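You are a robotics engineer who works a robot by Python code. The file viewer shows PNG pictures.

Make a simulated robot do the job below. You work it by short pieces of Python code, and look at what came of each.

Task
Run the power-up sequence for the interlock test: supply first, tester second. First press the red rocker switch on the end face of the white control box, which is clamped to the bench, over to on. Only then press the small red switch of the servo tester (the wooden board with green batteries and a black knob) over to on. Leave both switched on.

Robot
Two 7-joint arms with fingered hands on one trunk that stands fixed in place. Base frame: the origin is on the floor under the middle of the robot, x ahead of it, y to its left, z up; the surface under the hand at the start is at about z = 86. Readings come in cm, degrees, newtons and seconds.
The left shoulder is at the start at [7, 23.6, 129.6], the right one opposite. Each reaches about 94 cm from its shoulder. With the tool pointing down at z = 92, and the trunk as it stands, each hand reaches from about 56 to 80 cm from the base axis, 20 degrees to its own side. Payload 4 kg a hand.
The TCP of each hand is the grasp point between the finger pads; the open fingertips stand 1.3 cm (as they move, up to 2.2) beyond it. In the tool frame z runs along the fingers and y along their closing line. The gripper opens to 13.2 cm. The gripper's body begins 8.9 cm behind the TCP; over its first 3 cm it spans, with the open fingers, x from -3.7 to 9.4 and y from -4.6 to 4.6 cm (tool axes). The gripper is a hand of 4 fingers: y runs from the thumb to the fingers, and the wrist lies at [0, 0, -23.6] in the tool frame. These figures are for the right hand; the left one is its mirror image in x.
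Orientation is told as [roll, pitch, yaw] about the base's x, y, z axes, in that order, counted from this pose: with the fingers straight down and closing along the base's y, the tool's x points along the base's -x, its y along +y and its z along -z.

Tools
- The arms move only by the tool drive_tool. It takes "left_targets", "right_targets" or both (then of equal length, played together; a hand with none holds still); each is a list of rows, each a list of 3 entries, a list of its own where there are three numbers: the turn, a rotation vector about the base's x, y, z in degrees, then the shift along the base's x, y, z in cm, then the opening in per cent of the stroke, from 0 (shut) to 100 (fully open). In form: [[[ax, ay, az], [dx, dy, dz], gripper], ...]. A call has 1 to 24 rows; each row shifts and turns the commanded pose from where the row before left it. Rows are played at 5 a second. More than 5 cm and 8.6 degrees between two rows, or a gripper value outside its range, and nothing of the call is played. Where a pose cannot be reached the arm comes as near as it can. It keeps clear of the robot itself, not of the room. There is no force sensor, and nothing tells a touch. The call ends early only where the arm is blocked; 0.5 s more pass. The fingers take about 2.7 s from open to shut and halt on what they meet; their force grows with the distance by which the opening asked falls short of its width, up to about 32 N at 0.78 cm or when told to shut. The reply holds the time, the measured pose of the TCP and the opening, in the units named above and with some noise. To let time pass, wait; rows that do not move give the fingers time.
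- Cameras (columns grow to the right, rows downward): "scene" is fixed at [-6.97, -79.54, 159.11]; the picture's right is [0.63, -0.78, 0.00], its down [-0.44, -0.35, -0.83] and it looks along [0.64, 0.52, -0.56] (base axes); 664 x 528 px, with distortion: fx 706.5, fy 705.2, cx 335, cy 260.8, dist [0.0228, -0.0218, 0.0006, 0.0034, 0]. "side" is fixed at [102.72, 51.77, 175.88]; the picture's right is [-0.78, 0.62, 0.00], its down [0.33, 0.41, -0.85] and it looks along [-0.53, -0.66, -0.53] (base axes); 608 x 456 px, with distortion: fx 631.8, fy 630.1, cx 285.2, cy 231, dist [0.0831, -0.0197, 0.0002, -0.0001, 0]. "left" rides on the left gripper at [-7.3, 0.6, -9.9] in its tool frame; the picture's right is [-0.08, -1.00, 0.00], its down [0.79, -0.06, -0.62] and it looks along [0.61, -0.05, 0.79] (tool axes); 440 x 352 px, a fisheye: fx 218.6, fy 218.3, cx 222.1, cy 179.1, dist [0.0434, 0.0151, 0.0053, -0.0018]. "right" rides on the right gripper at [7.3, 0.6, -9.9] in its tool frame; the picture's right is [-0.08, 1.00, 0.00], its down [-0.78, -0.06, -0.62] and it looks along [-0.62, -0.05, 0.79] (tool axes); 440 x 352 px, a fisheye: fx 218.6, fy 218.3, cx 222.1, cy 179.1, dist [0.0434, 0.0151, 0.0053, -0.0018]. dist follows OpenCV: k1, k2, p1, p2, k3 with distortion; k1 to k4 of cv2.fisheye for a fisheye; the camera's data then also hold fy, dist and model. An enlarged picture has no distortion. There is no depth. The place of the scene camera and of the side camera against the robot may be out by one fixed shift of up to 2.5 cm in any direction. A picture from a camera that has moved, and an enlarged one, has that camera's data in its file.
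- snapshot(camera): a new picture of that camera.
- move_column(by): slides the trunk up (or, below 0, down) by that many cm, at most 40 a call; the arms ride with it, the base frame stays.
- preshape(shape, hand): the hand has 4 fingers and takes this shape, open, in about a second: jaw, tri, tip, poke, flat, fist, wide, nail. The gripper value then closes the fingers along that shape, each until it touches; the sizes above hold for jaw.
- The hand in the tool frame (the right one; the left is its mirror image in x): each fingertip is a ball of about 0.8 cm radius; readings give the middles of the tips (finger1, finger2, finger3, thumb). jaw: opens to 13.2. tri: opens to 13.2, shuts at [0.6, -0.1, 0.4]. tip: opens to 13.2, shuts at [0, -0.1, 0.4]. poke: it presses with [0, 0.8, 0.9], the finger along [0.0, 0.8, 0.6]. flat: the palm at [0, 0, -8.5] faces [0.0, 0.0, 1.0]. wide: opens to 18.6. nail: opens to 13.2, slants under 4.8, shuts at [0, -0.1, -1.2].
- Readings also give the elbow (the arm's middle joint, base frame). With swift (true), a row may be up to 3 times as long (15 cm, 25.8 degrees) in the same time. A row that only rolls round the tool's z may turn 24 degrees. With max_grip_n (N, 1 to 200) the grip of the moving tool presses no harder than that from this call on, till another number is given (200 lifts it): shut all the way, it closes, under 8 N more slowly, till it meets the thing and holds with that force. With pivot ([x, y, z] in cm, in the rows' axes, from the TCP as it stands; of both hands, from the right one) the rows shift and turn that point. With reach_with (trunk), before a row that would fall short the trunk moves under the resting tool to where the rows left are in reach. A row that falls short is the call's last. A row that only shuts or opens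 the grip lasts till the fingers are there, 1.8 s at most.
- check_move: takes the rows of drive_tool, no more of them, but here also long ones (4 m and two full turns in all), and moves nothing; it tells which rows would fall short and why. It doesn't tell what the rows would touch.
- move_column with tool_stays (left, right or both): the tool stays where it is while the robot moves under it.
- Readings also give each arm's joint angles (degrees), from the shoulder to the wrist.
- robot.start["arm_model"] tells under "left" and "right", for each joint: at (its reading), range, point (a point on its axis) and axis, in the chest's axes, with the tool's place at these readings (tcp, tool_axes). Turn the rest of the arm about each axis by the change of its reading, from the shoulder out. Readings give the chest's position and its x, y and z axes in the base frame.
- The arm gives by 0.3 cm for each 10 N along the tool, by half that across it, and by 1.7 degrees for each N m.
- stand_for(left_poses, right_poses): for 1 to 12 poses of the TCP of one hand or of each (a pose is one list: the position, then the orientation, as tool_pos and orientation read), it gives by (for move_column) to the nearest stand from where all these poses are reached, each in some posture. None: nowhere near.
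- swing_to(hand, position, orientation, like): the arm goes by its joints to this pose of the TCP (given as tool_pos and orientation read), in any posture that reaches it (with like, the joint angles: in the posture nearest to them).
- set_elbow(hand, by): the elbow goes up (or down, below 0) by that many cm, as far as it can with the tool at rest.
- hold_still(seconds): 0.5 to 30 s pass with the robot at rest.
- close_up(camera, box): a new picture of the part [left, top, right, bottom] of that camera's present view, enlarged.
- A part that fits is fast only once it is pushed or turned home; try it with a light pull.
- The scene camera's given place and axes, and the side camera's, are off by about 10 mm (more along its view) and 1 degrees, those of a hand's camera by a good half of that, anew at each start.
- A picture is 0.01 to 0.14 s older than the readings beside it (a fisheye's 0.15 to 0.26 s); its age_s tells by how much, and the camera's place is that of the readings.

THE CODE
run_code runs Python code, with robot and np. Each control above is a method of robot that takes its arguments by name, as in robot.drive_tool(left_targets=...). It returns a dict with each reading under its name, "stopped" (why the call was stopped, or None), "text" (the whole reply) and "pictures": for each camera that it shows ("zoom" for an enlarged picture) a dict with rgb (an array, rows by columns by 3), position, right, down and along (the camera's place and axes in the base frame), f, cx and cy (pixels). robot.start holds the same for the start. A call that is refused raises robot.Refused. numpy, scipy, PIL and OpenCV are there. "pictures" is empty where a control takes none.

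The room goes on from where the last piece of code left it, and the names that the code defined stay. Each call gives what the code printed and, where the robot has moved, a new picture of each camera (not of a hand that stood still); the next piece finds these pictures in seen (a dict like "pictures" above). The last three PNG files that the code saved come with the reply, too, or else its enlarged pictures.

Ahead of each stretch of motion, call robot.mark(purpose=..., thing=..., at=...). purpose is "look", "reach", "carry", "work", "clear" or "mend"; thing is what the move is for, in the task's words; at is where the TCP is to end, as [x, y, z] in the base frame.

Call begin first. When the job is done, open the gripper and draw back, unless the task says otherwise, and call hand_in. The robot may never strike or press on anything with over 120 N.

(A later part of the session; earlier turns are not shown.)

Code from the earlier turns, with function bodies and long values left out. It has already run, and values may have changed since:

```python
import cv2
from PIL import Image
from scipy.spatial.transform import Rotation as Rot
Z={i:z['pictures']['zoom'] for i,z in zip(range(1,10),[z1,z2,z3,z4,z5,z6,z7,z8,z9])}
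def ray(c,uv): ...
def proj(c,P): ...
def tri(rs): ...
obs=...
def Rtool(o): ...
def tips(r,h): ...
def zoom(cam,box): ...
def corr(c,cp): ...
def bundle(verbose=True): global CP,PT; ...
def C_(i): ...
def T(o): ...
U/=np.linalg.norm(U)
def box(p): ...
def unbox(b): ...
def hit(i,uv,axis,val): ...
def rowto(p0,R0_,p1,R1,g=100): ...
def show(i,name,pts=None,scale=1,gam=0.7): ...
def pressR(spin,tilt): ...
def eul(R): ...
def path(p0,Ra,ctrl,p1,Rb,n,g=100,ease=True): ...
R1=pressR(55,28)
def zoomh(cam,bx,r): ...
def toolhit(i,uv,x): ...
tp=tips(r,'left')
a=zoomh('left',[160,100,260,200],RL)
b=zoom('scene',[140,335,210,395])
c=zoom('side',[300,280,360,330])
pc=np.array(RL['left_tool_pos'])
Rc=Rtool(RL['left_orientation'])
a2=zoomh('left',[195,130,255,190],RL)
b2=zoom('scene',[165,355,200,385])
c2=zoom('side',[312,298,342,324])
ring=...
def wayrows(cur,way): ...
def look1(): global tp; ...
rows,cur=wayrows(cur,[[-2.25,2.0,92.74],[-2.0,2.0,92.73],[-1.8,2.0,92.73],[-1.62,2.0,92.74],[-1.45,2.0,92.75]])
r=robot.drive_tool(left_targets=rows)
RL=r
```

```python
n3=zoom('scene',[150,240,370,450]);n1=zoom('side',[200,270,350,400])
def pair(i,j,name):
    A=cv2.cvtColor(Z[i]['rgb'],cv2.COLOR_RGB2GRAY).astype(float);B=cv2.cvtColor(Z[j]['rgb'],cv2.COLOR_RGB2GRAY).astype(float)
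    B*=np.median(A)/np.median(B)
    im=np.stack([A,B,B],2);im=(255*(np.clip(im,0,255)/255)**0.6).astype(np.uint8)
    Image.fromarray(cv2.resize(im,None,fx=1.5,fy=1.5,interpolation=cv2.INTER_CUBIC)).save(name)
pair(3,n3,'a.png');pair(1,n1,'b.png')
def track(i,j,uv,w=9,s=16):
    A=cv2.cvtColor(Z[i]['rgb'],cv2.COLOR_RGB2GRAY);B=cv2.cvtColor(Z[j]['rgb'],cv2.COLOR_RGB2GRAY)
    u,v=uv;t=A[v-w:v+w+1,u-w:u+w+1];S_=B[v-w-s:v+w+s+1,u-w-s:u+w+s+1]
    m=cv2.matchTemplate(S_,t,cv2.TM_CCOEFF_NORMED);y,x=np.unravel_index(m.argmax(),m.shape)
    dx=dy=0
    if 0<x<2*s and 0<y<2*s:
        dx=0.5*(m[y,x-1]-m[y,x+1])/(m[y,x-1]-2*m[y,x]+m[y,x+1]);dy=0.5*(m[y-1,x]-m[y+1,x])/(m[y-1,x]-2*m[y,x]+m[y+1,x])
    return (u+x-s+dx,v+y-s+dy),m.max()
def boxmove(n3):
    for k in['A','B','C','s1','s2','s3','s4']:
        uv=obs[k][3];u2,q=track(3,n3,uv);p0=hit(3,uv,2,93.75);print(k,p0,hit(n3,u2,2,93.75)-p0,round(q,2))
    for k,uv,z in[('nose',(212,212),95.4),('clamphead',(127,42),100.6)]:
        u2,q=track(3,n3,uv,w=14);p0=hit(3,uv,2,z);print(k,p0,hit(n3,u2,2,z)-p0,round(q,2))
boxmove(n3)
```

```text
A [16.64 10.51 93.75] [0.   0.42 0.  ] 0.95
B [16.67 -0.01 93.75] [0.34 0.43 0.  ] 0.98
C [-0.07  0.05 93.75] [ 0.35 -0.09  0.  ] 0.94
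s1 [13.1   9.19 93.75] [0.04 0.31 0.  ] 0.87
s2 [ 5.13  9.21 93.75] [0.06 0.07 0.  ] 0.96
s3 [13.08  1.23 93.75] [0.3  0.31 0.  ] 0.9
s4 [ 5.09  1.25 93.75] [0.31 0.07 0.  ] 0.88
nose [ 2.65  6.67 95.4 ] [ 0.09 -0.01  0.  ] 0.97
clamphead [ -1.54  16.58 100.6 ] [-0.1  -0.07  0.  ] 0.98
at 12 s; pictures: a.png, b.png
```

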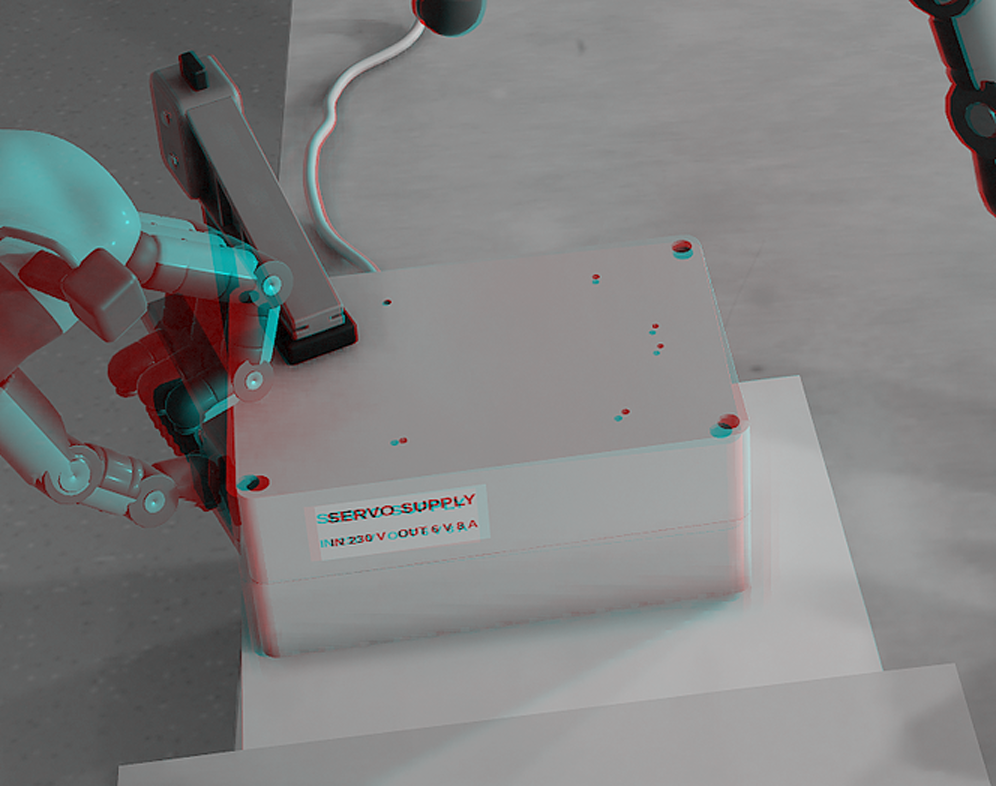

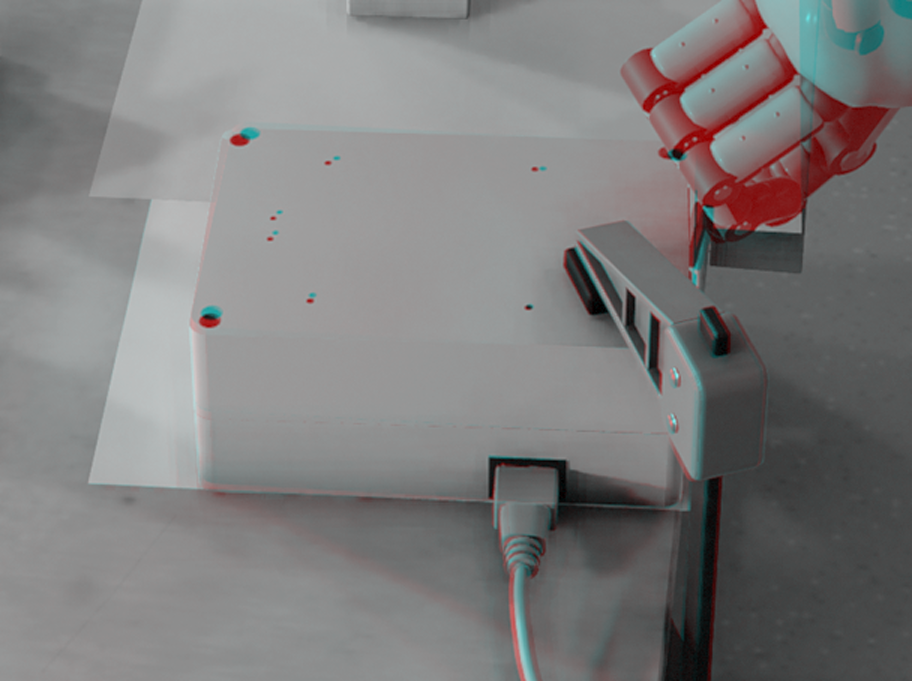

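```python
rows,cur=wayrows(cur,[[-1.33,2.15,92.95],[-1.2,2.3,93.15]])
robot.mark(purpose='work',thing='red rocker switch of the white control box',at=list(map(float,unbox(cur)-R1@np.array([0,0.03,0.36]))))
r=robot.drive_tool(left_targets=rows);RL=r
for k in('left_tool_pos','left_orientation','left_fingertips','stopped'):print(k,r[k])
look1()
```

```text
left_tool_pos [35.09, -20.4, 93.34]
left_orientation [22.9, -15.6, -100.8]
left_fingertips [[-2.3, 1.04, -3.27], [0.05, 1.08, -3.31], [2.28, 1.15, -3.26], [0.05, -0.27, 0.57]]
stopped None
[-1.83  2.   92.72]
52 53 54
at 13 s; pictures: scene, left, side, a.png, b.png, c.png
```

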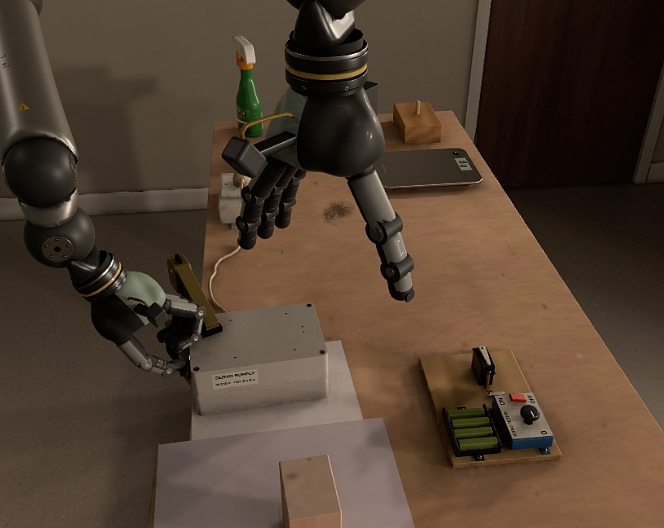

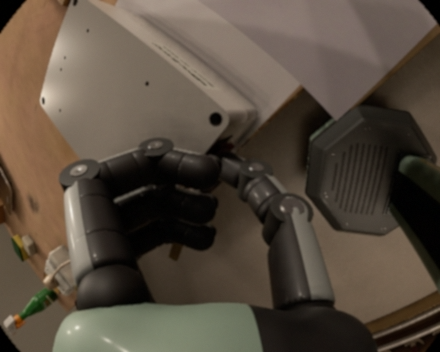

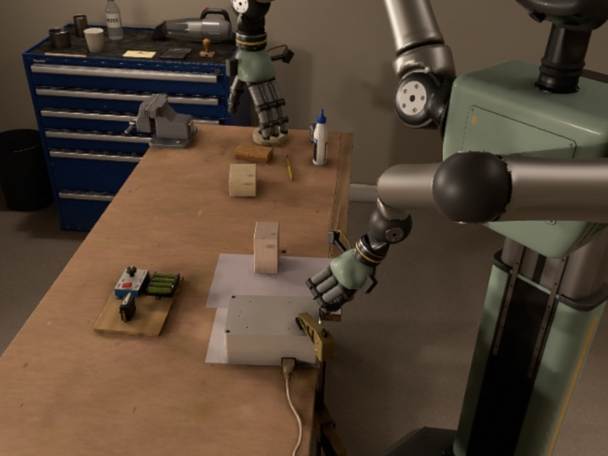

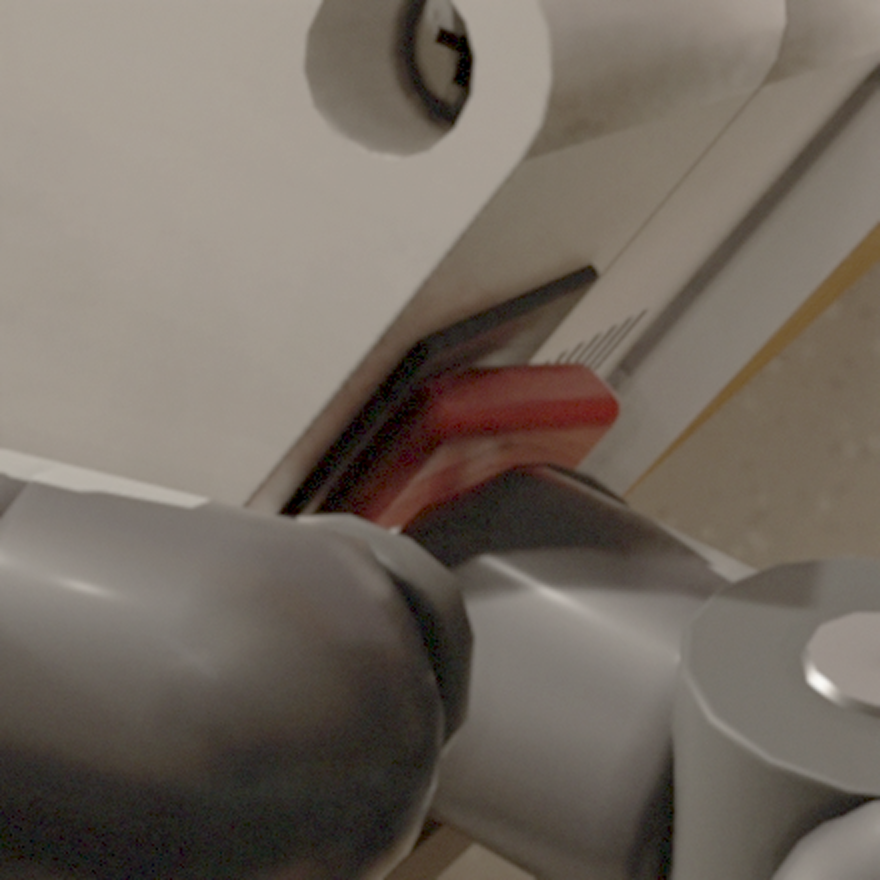

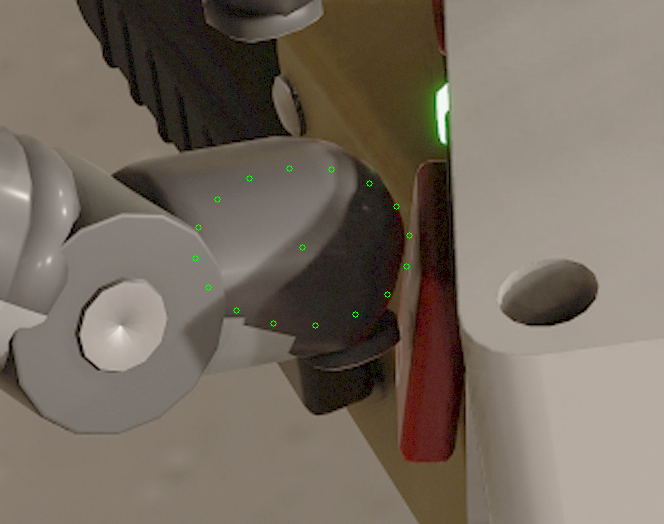

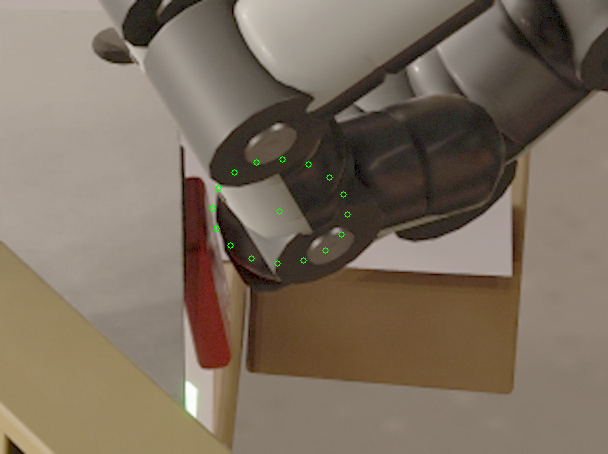

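```python
rows,cur2=wayrows(cur,[[-2.4,2.3,93.2],[-4.4,2.5,93.8],[-6.4,3.0,95.6],[-7.8,3.8,98.6],[-8.4,4.6,102.0],[-8.6,5.2,104.6],[-8.6,5.4,105.6]])
chk=robot.check_move(left_targets=rows)['text'];print(chk)
if chk.startswith('every'):
    cur=cur2
    robot.mark(purpose='clear',thing='red rocker switch of the white control box',at=list(map(float,unbox(cur)-R1@np.array([0,0.03,0.36]))))
    r=robot.drive_tool(left_targets=rows);RL=r;print(r['text'])
    b2=zoom('scene',[160,335,215,390]);show(b2,'a.png',gam=0.5)
    t1=zoom('scene',[485,380,555,440]);show(t1,'b.png',np.array([PT[k] for k in('r_on_s','r_on_k','r_off_s','r_off_k')]))
ON=(PT['r_on_s']+PT['r_on_k'])/2;OFF=(PT['r_off_s']+PT['r_off_k'])/2;print(ON,OFF)
A_=PT['b2']-PT['b1']+PT['b3']-PT['b4'];A_[2]=0;A_/=np.linalg.norm(A_);B_=np.cross([0,0,1],A_);yawA=np.degrees(np.arctan2(A_[1],A_[0]));print(yawA)
pr=np.array(RL['right_tool_pos']);Rr=Rtool(RL['right_orientation'])
NAIL=np.array([0,0.5,1.31])
for t in(12,16,20):
    R2=Rot.from_rotvec(-B_*np.radians(t)).as_matrix()@Rtool([0,0,yawA+90])
    p1=ON+0.25*A_+[0,0,3.5]-R2@NAIL;p2=p1-[0,0,4.6]
    rows,P=path(pr,Rr,p1+[-3,2,16],p1,R2,14)
    print(t,eul(R2),robot.check_move(right_targets=rows+[rowto(p1,R2,p2,R2)])['text'].split('\n')[0])
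```

```text
every row is in reach
left fingertips at the last pose, as now bent (base frame): [[31.6, -14.5, 109.8], [32.0, -12.3, 109.2], [32.4, -10.1, 108.6], [32.0, -13.4, 105.3]]
time: 15.1
left_tool_pos: [32.15, -13.21, 106.08]
left_orientation: [23.4, -15.8, -100.7]
left_width: 0.0
left_shape: poke
left_fingertips: [[-2.3, 1.04, -3.27], [0.05, 1.08, -3.31], [2.28, 1.15, -3.26], [-0.03, 0.0, 0.41]]
left_joint angles: [115.9, -5.9, -95.6, 131.4, -69.4, -14.2, -138.4]
left_elbow: [37.81, 16.83, 144.67]
right_tool_pos: [32.01, -48.82, 123.91]
right_orientation: [0.1, 0.1, 0.0]
right_width: 13.19
right_shape: jaw
right_fingertips: [[2.37, 7.35, 0.59], [0.07, 7.46, 0.47], [-2.31, 7.49, 0.49], [-0.04, -7.52, 0.36]]
right_joint angles: [17.4, 144.0, -13.7, 119.3, -68.7, 48.7, 23.4]
right_elbow: [1.7, -44.83, 157.18]
left joints allow a turn about the tool's z of: [30.0, -310.0]
trunk travel left (down, up): [-77.5, 16.5]
chest position: [0.34, -0.29, 129.97]
chest axes: [[1.0, 0.0, -0.0022], [0.0, 1.0, 0.0019], [0.0022, -0.0019, 1.0]]
[ 60.4  -56.4   89.63] [ 61.85 -57.83  89.19]
-44.79788681880256
12 [-12.    0.   45.2] every row is in reach
16 [-16.    0.   45.2] every row is in reach
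20 [-20.    0.   45.2] every row is in reach
at 15 s; pictures: scene, left, side, a.png, b.png
```

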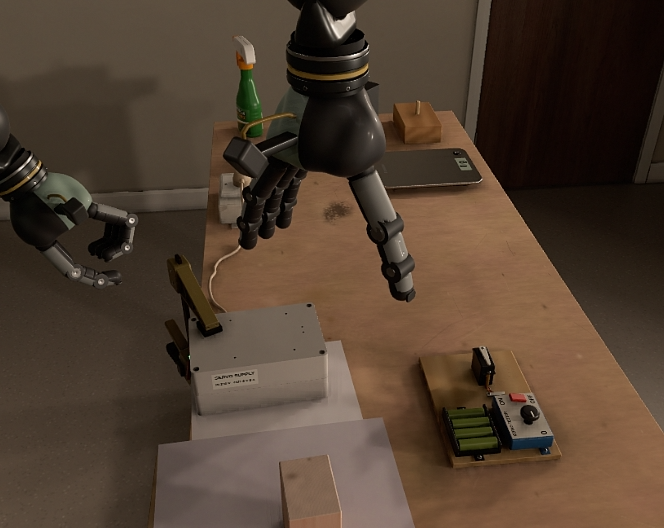

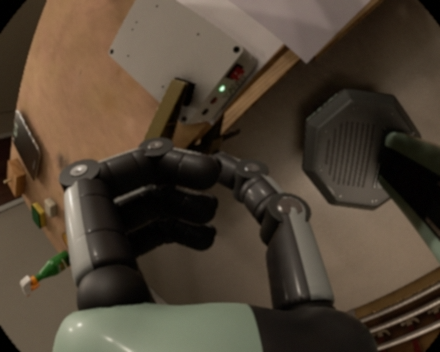

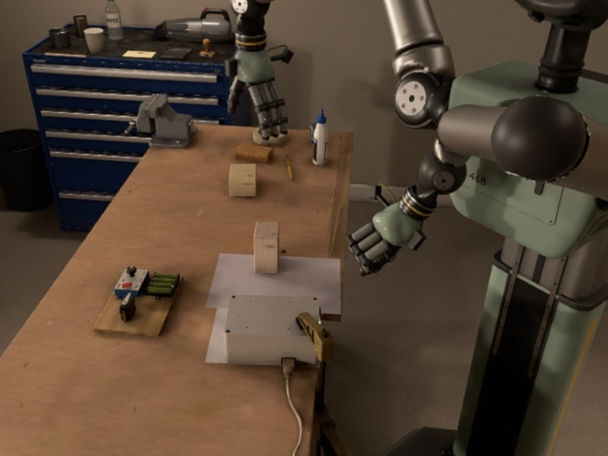

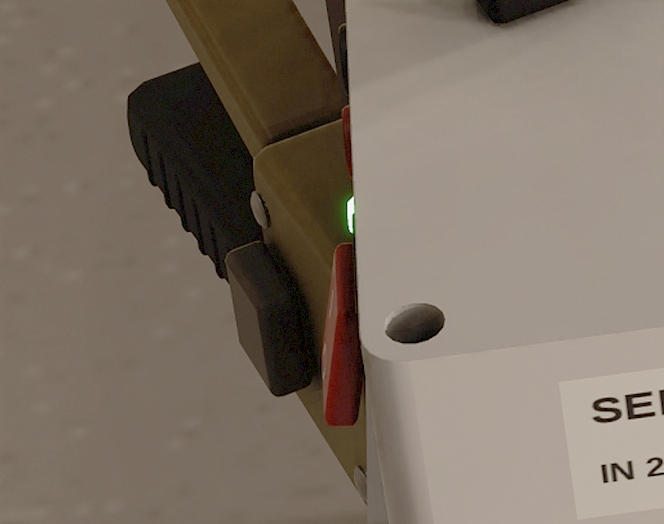

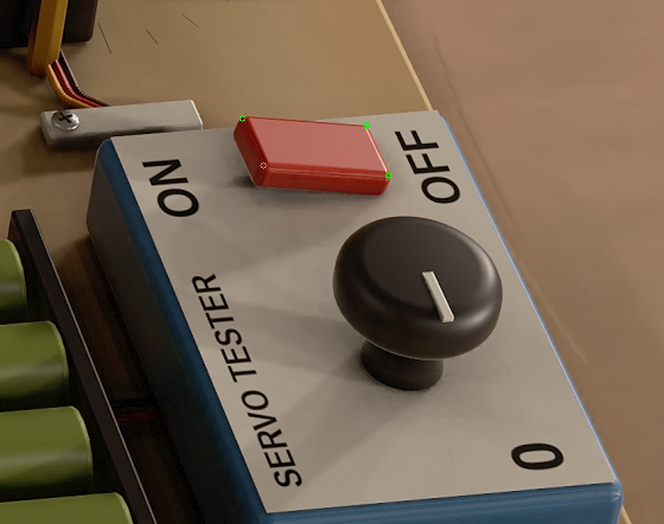

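```python
R2=Rot.from_rotvec(-B_*np.radians(15)).as_matrix()@Rtool([0,0,yawA+90])
p1=ON+0.3*A_+[0,0,2.5]-R2@NAIL
robot.mark(purpose='reach',thing='small red switch of the servo tester',at=list(map(float,p1)))
r=robot.preshape(shape='poke',hand='right')
pr=np.array(r['right_tool_pos']);Rr=Rtool(r['right_orientation'])
rows,P=path(pr,Rr,p1+[-3,1.5,16],p1,R2,14)
print(max(np.linalg.norm(x[0]) for x in rows),max(np.linalg.norm(x[1]) for x in rows))
chk=robot.check_move(right_targets=rows+[rowto(p1,R2,p1-[0,0,3.6],R2)])['text'];print(chk)
if chk.startswith('every'):
    r=robot.drive_tool(right_targets=rows);RR=r;print(r['text'])
    tr=tips(r,'right');nail=tr[3]+Rtool(r['right_orientation'])@[0,0.42,0.95];print(tr[3],nail,ON)
    rk2=np.array([PT[k] for k in('r_on_s','r_on_k','r_off_s','r_off_k')])
    a=zoomh('right',[160,85,280,205],RR);show(a,'a.png',np.vstack([rk2,nail,tr[3]]),scale=2)
    b=zoom('scene',[485,355,555,425]);show(b,'b.png',np.vstack([rk2,nail,tr[3]]))
    c=zoom('side',[100,250,160,300]);show(c,'c.png',np.vstack([rk2,nail,tr[3]]))
    print(a,b,c)
```

```text
3.978211605283817 3.8991287133177255
every row is in reach
right fingertips at the last pose, as now bent (base frame): [[57.8, -56.9, 92.9], [59.3, -55.2, 92.6], [61.0, -53.7, 92.9], [60.5, -56.5, 89.5]]
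time: 20.7
left_tool_pos: [32.16, -13.19, 106.05]
left_orientation: [23.4, -15.8, -100.6]
left_width: 0.0
left_shape: poke
left_fingertips: [[-2.3, 1.04, -3.27], [0.05, 1.08, -3.31], [2.28, 1.15, -3.26], [-0.03, 0.0, 0.41]]
left_joint angles: [116.4, -5.9, -95.0, 131.7, -69.7, -13.7, -138.0]
left_elbow: [37.88, 16.84, 144.55]
right_tool_pos: [60.41, -56.52, 93.52]
right_orientation: [-15.0, -0.2, 45.4]
right_width: 0.0
right_shape: poke
right_fingertips: [[2.35, 1.13, -3.28], [0.0, 1.17, -3.35], [-2.35, 1.04, -3.21], [0.0, 0.01, 0.38]]
right_joint angles: [-58.0, 137.9, 9.7, 78.8, -32.9, 17.4, -8.0]
right_elbow: [30.64, -46.54, 140.64]
right joints allow a turn about the tool's z of: [190.0, -170.0]
trunk travel left (down, up): [-77.5, 16.5]
chest position: [0.31, -0.2, 129.6]
chest axes: [[1.0, 0.0, -0.0033], [0.0, 1.0, 0.002], [0.0033, -0.002, 1.0]]
[ 60.47 -56.58  93.15] [ 60.36 -56.47  92.12] [ 60.4  -56.4   89.63]
57 58 59
at 21 s; pictures: scene, right, side, a.png, b.png, c.png
```

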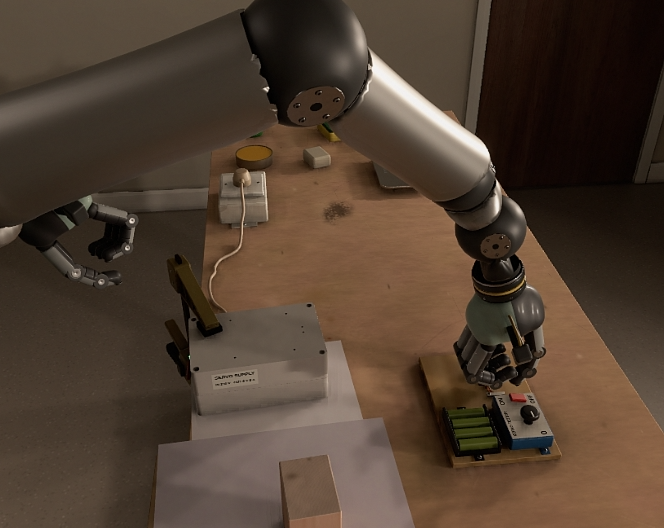

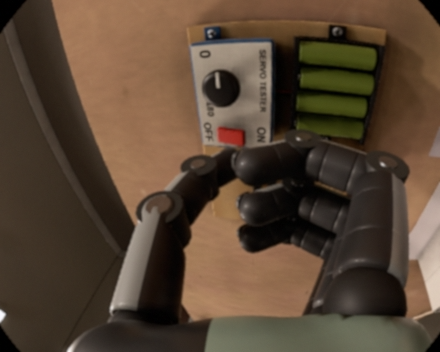

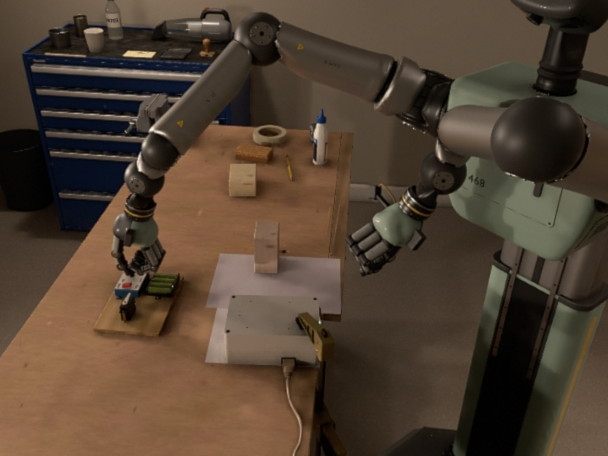

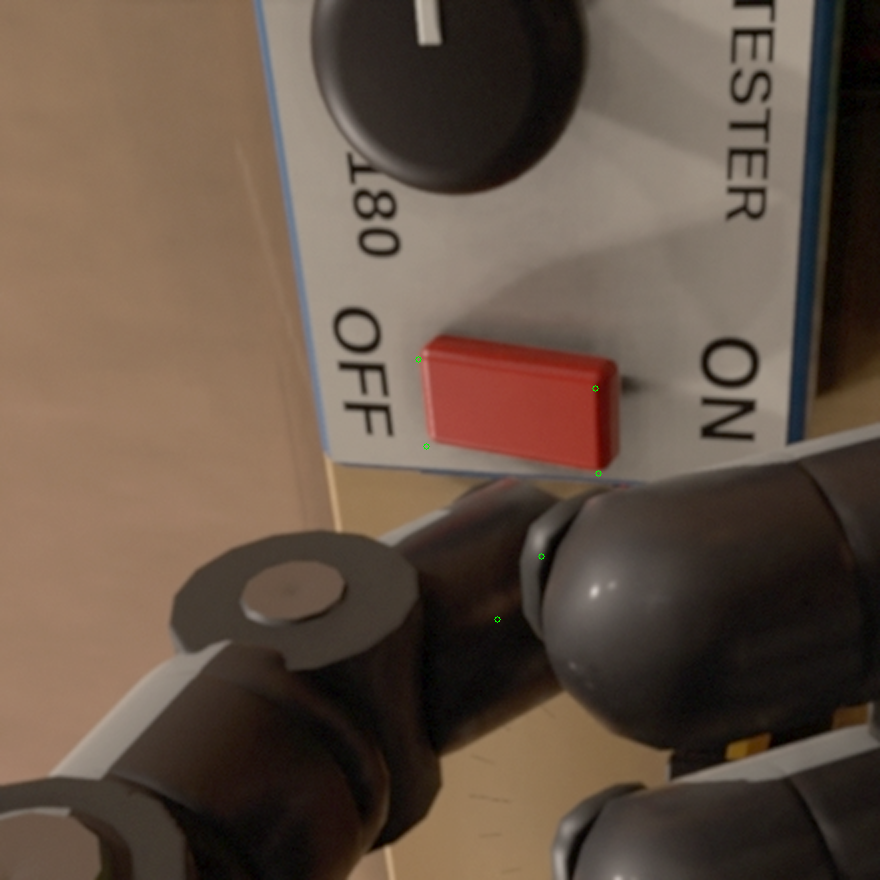

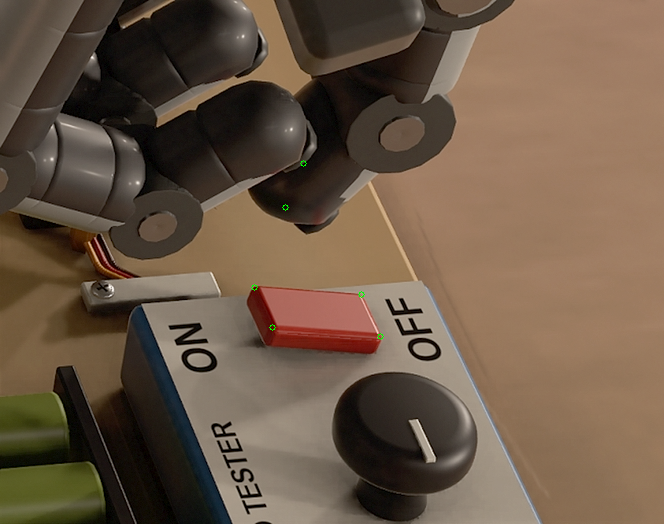

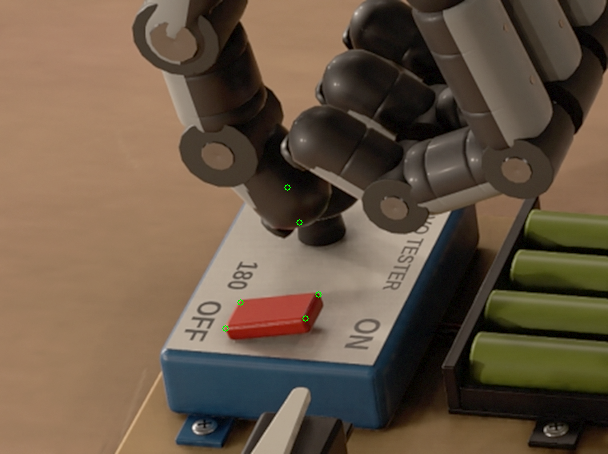

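```python
lat=-0.06*A_+0.08*B_
steps=[lat+[0,0,-1.0],[0,0,-0.75],[0,0,-0.45],[0,0,-0.28],[0,0,-0.22],[0,0,-0.18]]
rows=[[[0,0,0],list(map(float,s)),100] for s in steps]
cmdR=p1+np.sum(np.array(steps,float),0)
robot.mark(purpose='work',thing='small red switch of the servo tester',at=list(map(float,cmdR)))
r=robot.drive_tool(right_targets=rows);RR=r
def look2():
    for k in('right_tool_pos','right_orientation','right_fingertips','stopped'):print(k,RR[k])
    print('cmd',cmdR)
    a=zoomh('right',[180,115,280,215],RR);show(a,'a.png',None,scale=1.5,gam=0.55)
    b=zoom('scene',[495,375,545,420]);show(b,'b.png',rk2,gam=0.55)
    c=zoom('side',[108,265,152,300]);show(c,'c.png',rk2,gam=0.55)
look2()
```

```text
right_tool_pos [60.65, -56.52, 90.91]
right_orientation [-15.2, -0.2, 45.3]
right_fingertips [[2.35, 1.13, -3.28], [0.0, 1.17, -3.35], [-2.35, 1.04, -3.21], [0.02, 0.1, 0.36]]
stopped None
cmd [ 60.73 -56.61  90.64]
at 22 s; pictures: scene, right, side, a.png, b.png, c.png
```

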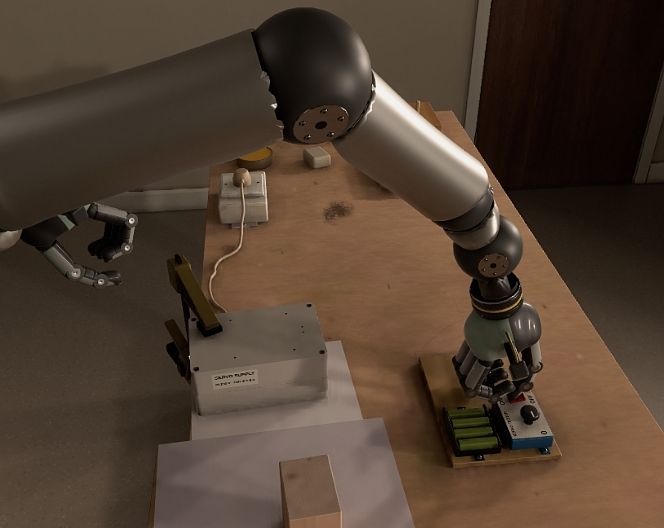

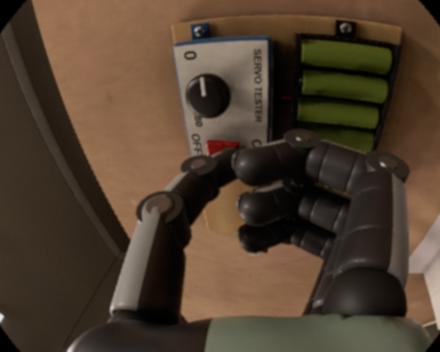

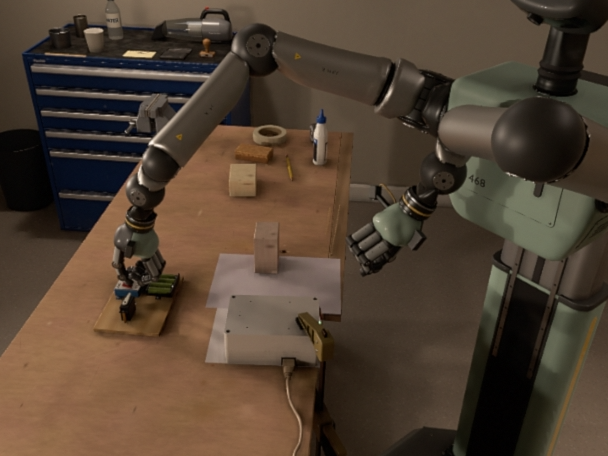

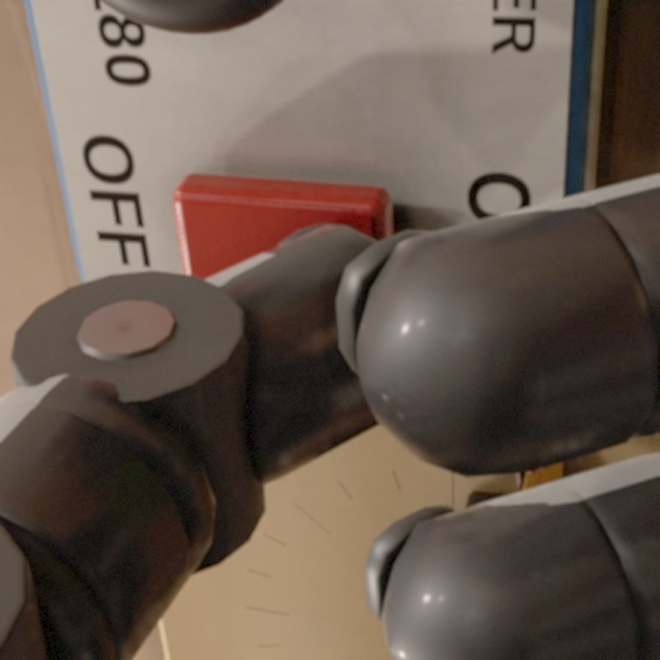

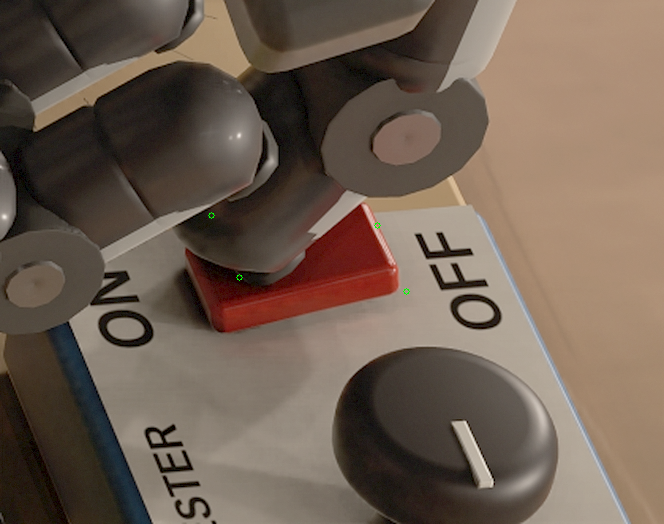

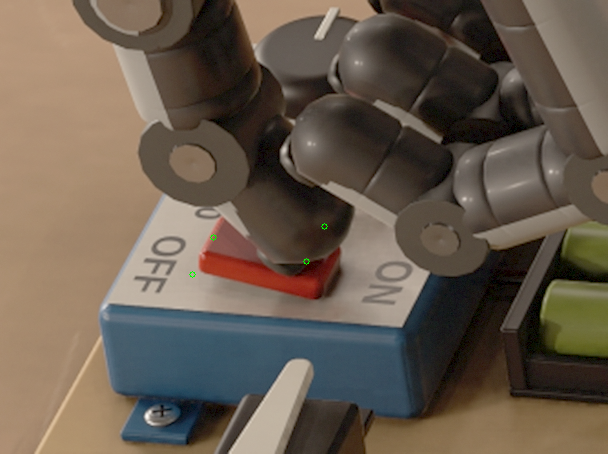

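```python
steps=[[0,0,1.2],[0,0,2.6],-0.8*A_+[0,0,3.6],-1.6*A_+[0,0,3.8],-1.8*A_+[0,0,3.0],-0.9*A_+[0,0,1.3]]
rows=[[[0,0,0],list(map(float,s)),100] for s in steps]
chk=robot.check_move(right_targets=rows)['text'];print(chk)
if chk.startswith('every'):
    cmdR=cmdR+np.sum(np.array(steps,float),0)
    robot.mark(purpose='clear',thing='small red switch of the servo tester',at=list(map(float,cmdR)))
    r=robot.drive_tool(right_targets=rows);RR=r;print(r['text'])
    b=zoom('scene',[485,380,555,440]);show(b,'a.png',rk2)
    c=zoom('side',[110,260,160,305]);show(c,'b.png',rk2)
    a=zoomh('left',[195,45,265,115],RR);show(a,'c.png',None,scale=1.5,gam=0.6)
```

```text
every row is in reach
right fingertips at the last pose, as now bent (base frame): [[54.0, -53.1, 109.1], [55.6, -51.5, 109.1], [57.2, -49.8, 109.1], [57.0, -52.8, 105.9]]
time: 23.7
left_tool_pos: [32.18, -13.21, 106.04]
left_orientation: [23.5, -15.8, -100.6]
left_width: 0.0
left_shape: poke
left_fingertips: [[-2.3, 1.04, -3.27], [0.05, 1.08, -3.31], [2.28, 1.15, -3.26], [-0.03, 0.0, 0.41]]
left_joint angles: [116.3, -5.9, -95.2, 131.6, -69.6, -13.8, -138.2]
left_elbow: [37.88, 16.84, 144.55]
right_tool_pos: [57.16, -52.82, 106.55]
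right_orientation: [-15.1, -0.2, 45.4]
right_width: 0.0
right_shape: poke
right_fingertips: [[2.35, 1.13, -3.28], [0.0, 1.17, -3.35], [-2.35, 1.04, -3.21], [0.02, 0.0, 0.44]]
right_joint angles: [-36.1, 134.0, 12.8, 92.7, -52.1, 17.7, -11.4]
right_elbow: [23.84, -47.95, 147.92]
right joints allow a turn about the tool's z of: [190.0, -170.0]
trunk travel left (down, up): [-77.5, 16.5]
chest position: [0.33, -0.27, 129.61]
chest axes: [[1.0, 0.0, -0.0031], [0.0, 1.0, 0.002], [0.0031, -0.002, 1.0]]
at 24 s; pictures: scene, right, side, a.png, b.png, c.png
```

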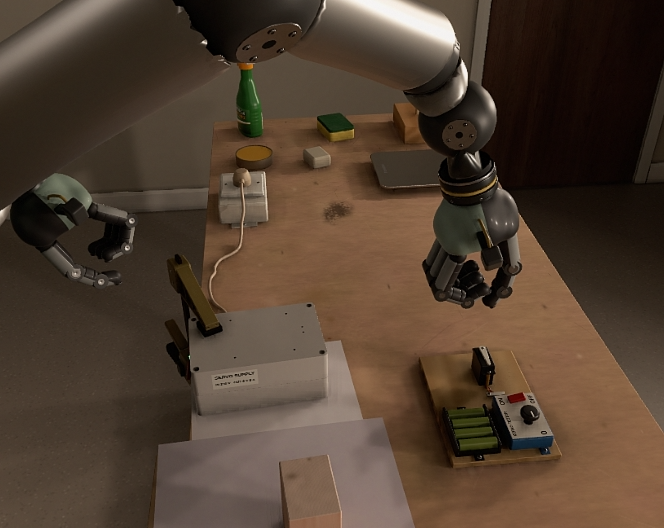

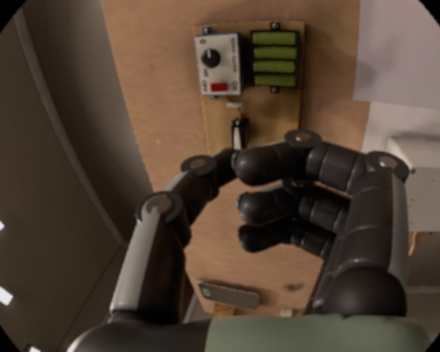

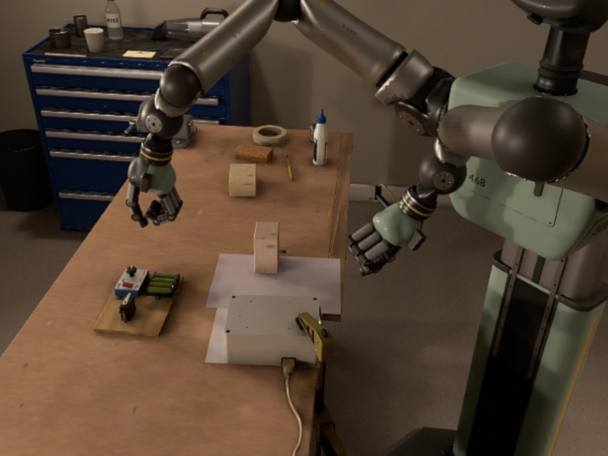

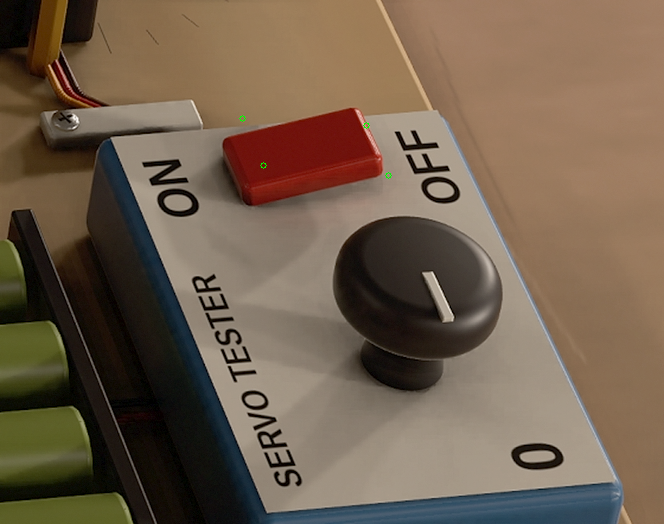

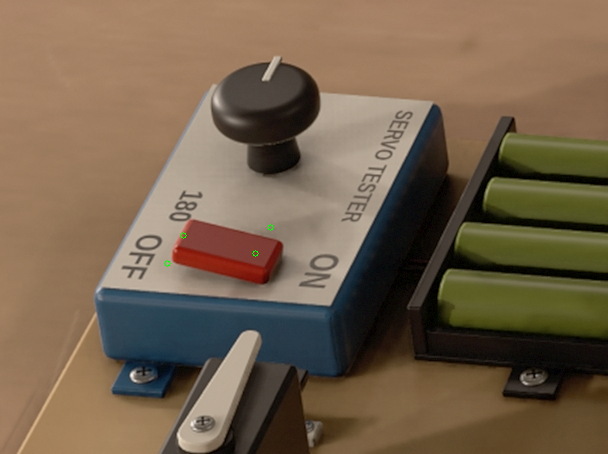

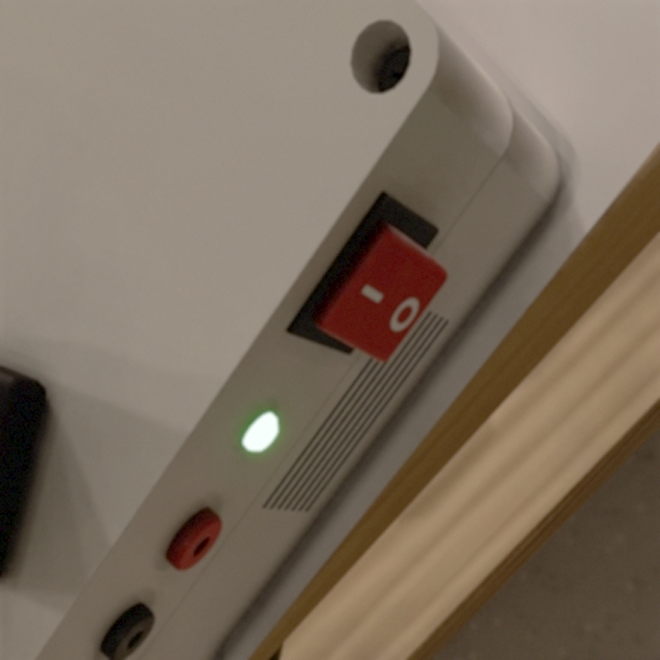

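```python
robot.mark(purpose='clear',thing='small red switch of the servo tester',at=list(map(float,RR['right_tool_pos'])))
r=robot.preshape(shape='jaw',hand='right')
robot.mark(purpose='clear',thing='red rocker switch of the white control box',at=list(map(float,RR['left_tool_pos'])))
r=robot.preshape(shape='jaw',hand='left');print(r['left_width'],r['right_width'],r['stopped'])
n3=zoom('scene',[150,240,370,450]);boxmove(n3)
b=zoom('scene',[410,330,570,480]);show(b,'a.png')
a=zoomh('left',[195,45,265,115],r);show(a,'b.png',None,gam=0.6)
```

```text
13.12 13.17 None
A [16.64 10.51 93.75] [0.01 0.5  0.  ] 0.98
B [16.67 -0.01 93.75] [0.39 0.51 0.  ] 0.98
C [-0.07  0.05 93.75] [ 0.4  -0.09  0.  ] 0.96
s1 [13.1   9.19 93.75] [0.05 0.38 0.  ] 0.96
s2 [ 5.13  9.21 93.75] [0.06 0.08 0.  ] 0.98
s3 [13.08  1.23 93.75] [0.35 0.37 0.  ] 0.91
s4 [ 5.09  1.25 93.75] [0.35 0.09 0.  ] 0.93
nose [ 2.65  6.67 95.4 ] [ 0.07 -0.01  0.  ] 0.96
clamphead [ -1.54  16.58 100.6 ] [-0.11 -0.08  0.  ] 0.99
at 26 s; pictures: scene, right, left, side, a.png, b.png
```

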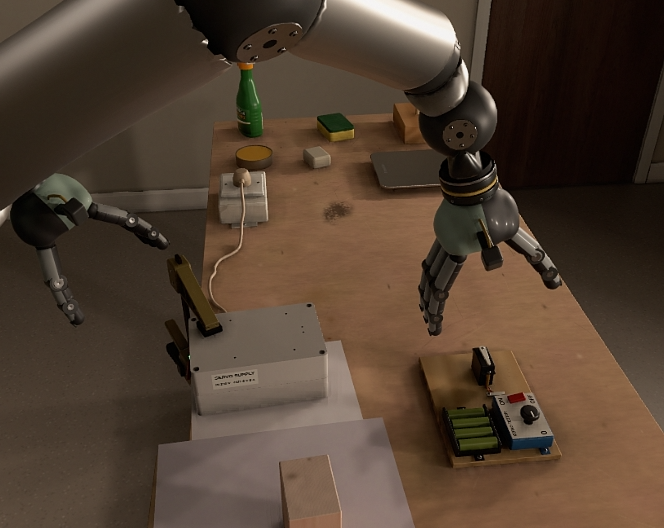

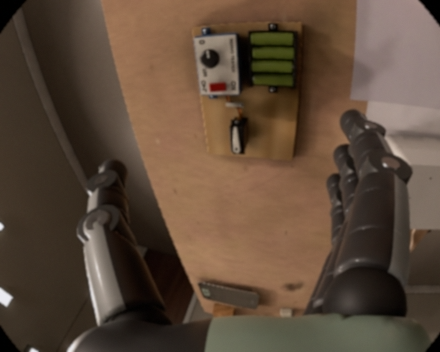

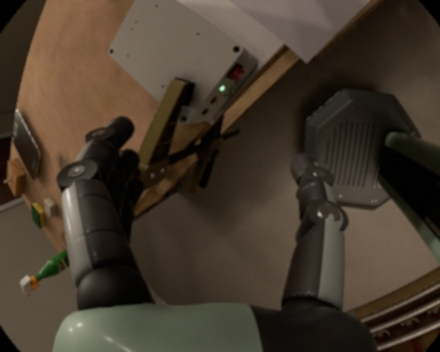

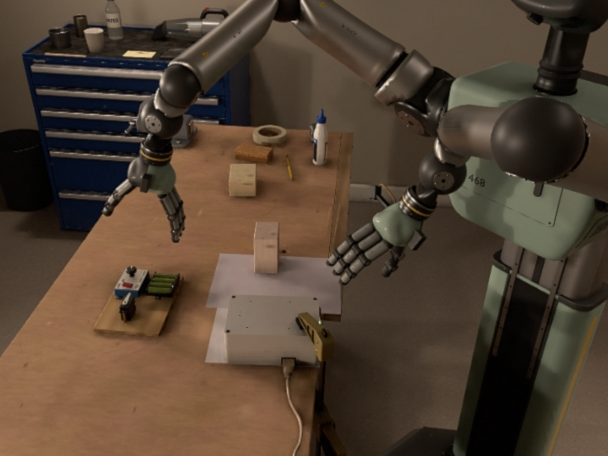

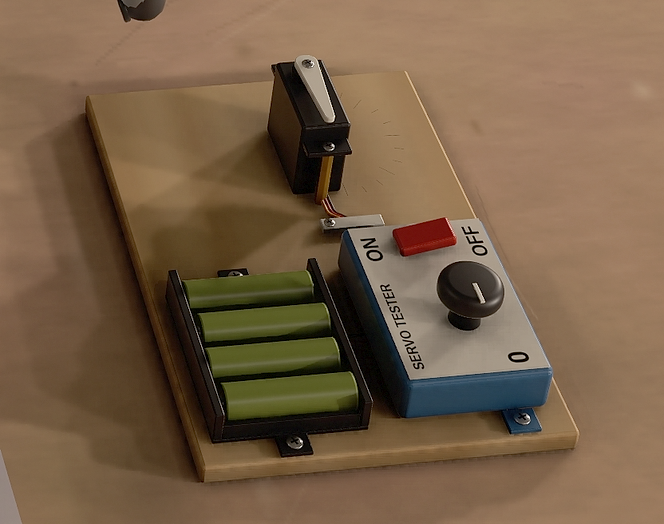

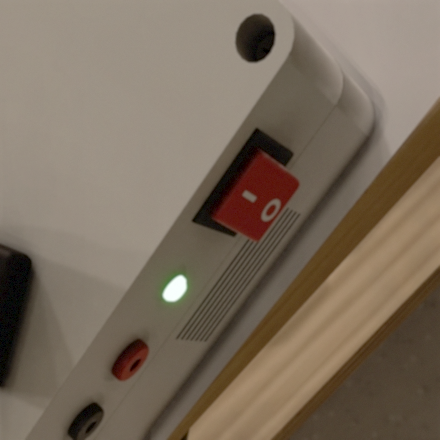

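Request:
hand_in()

```text
Handed in.
```

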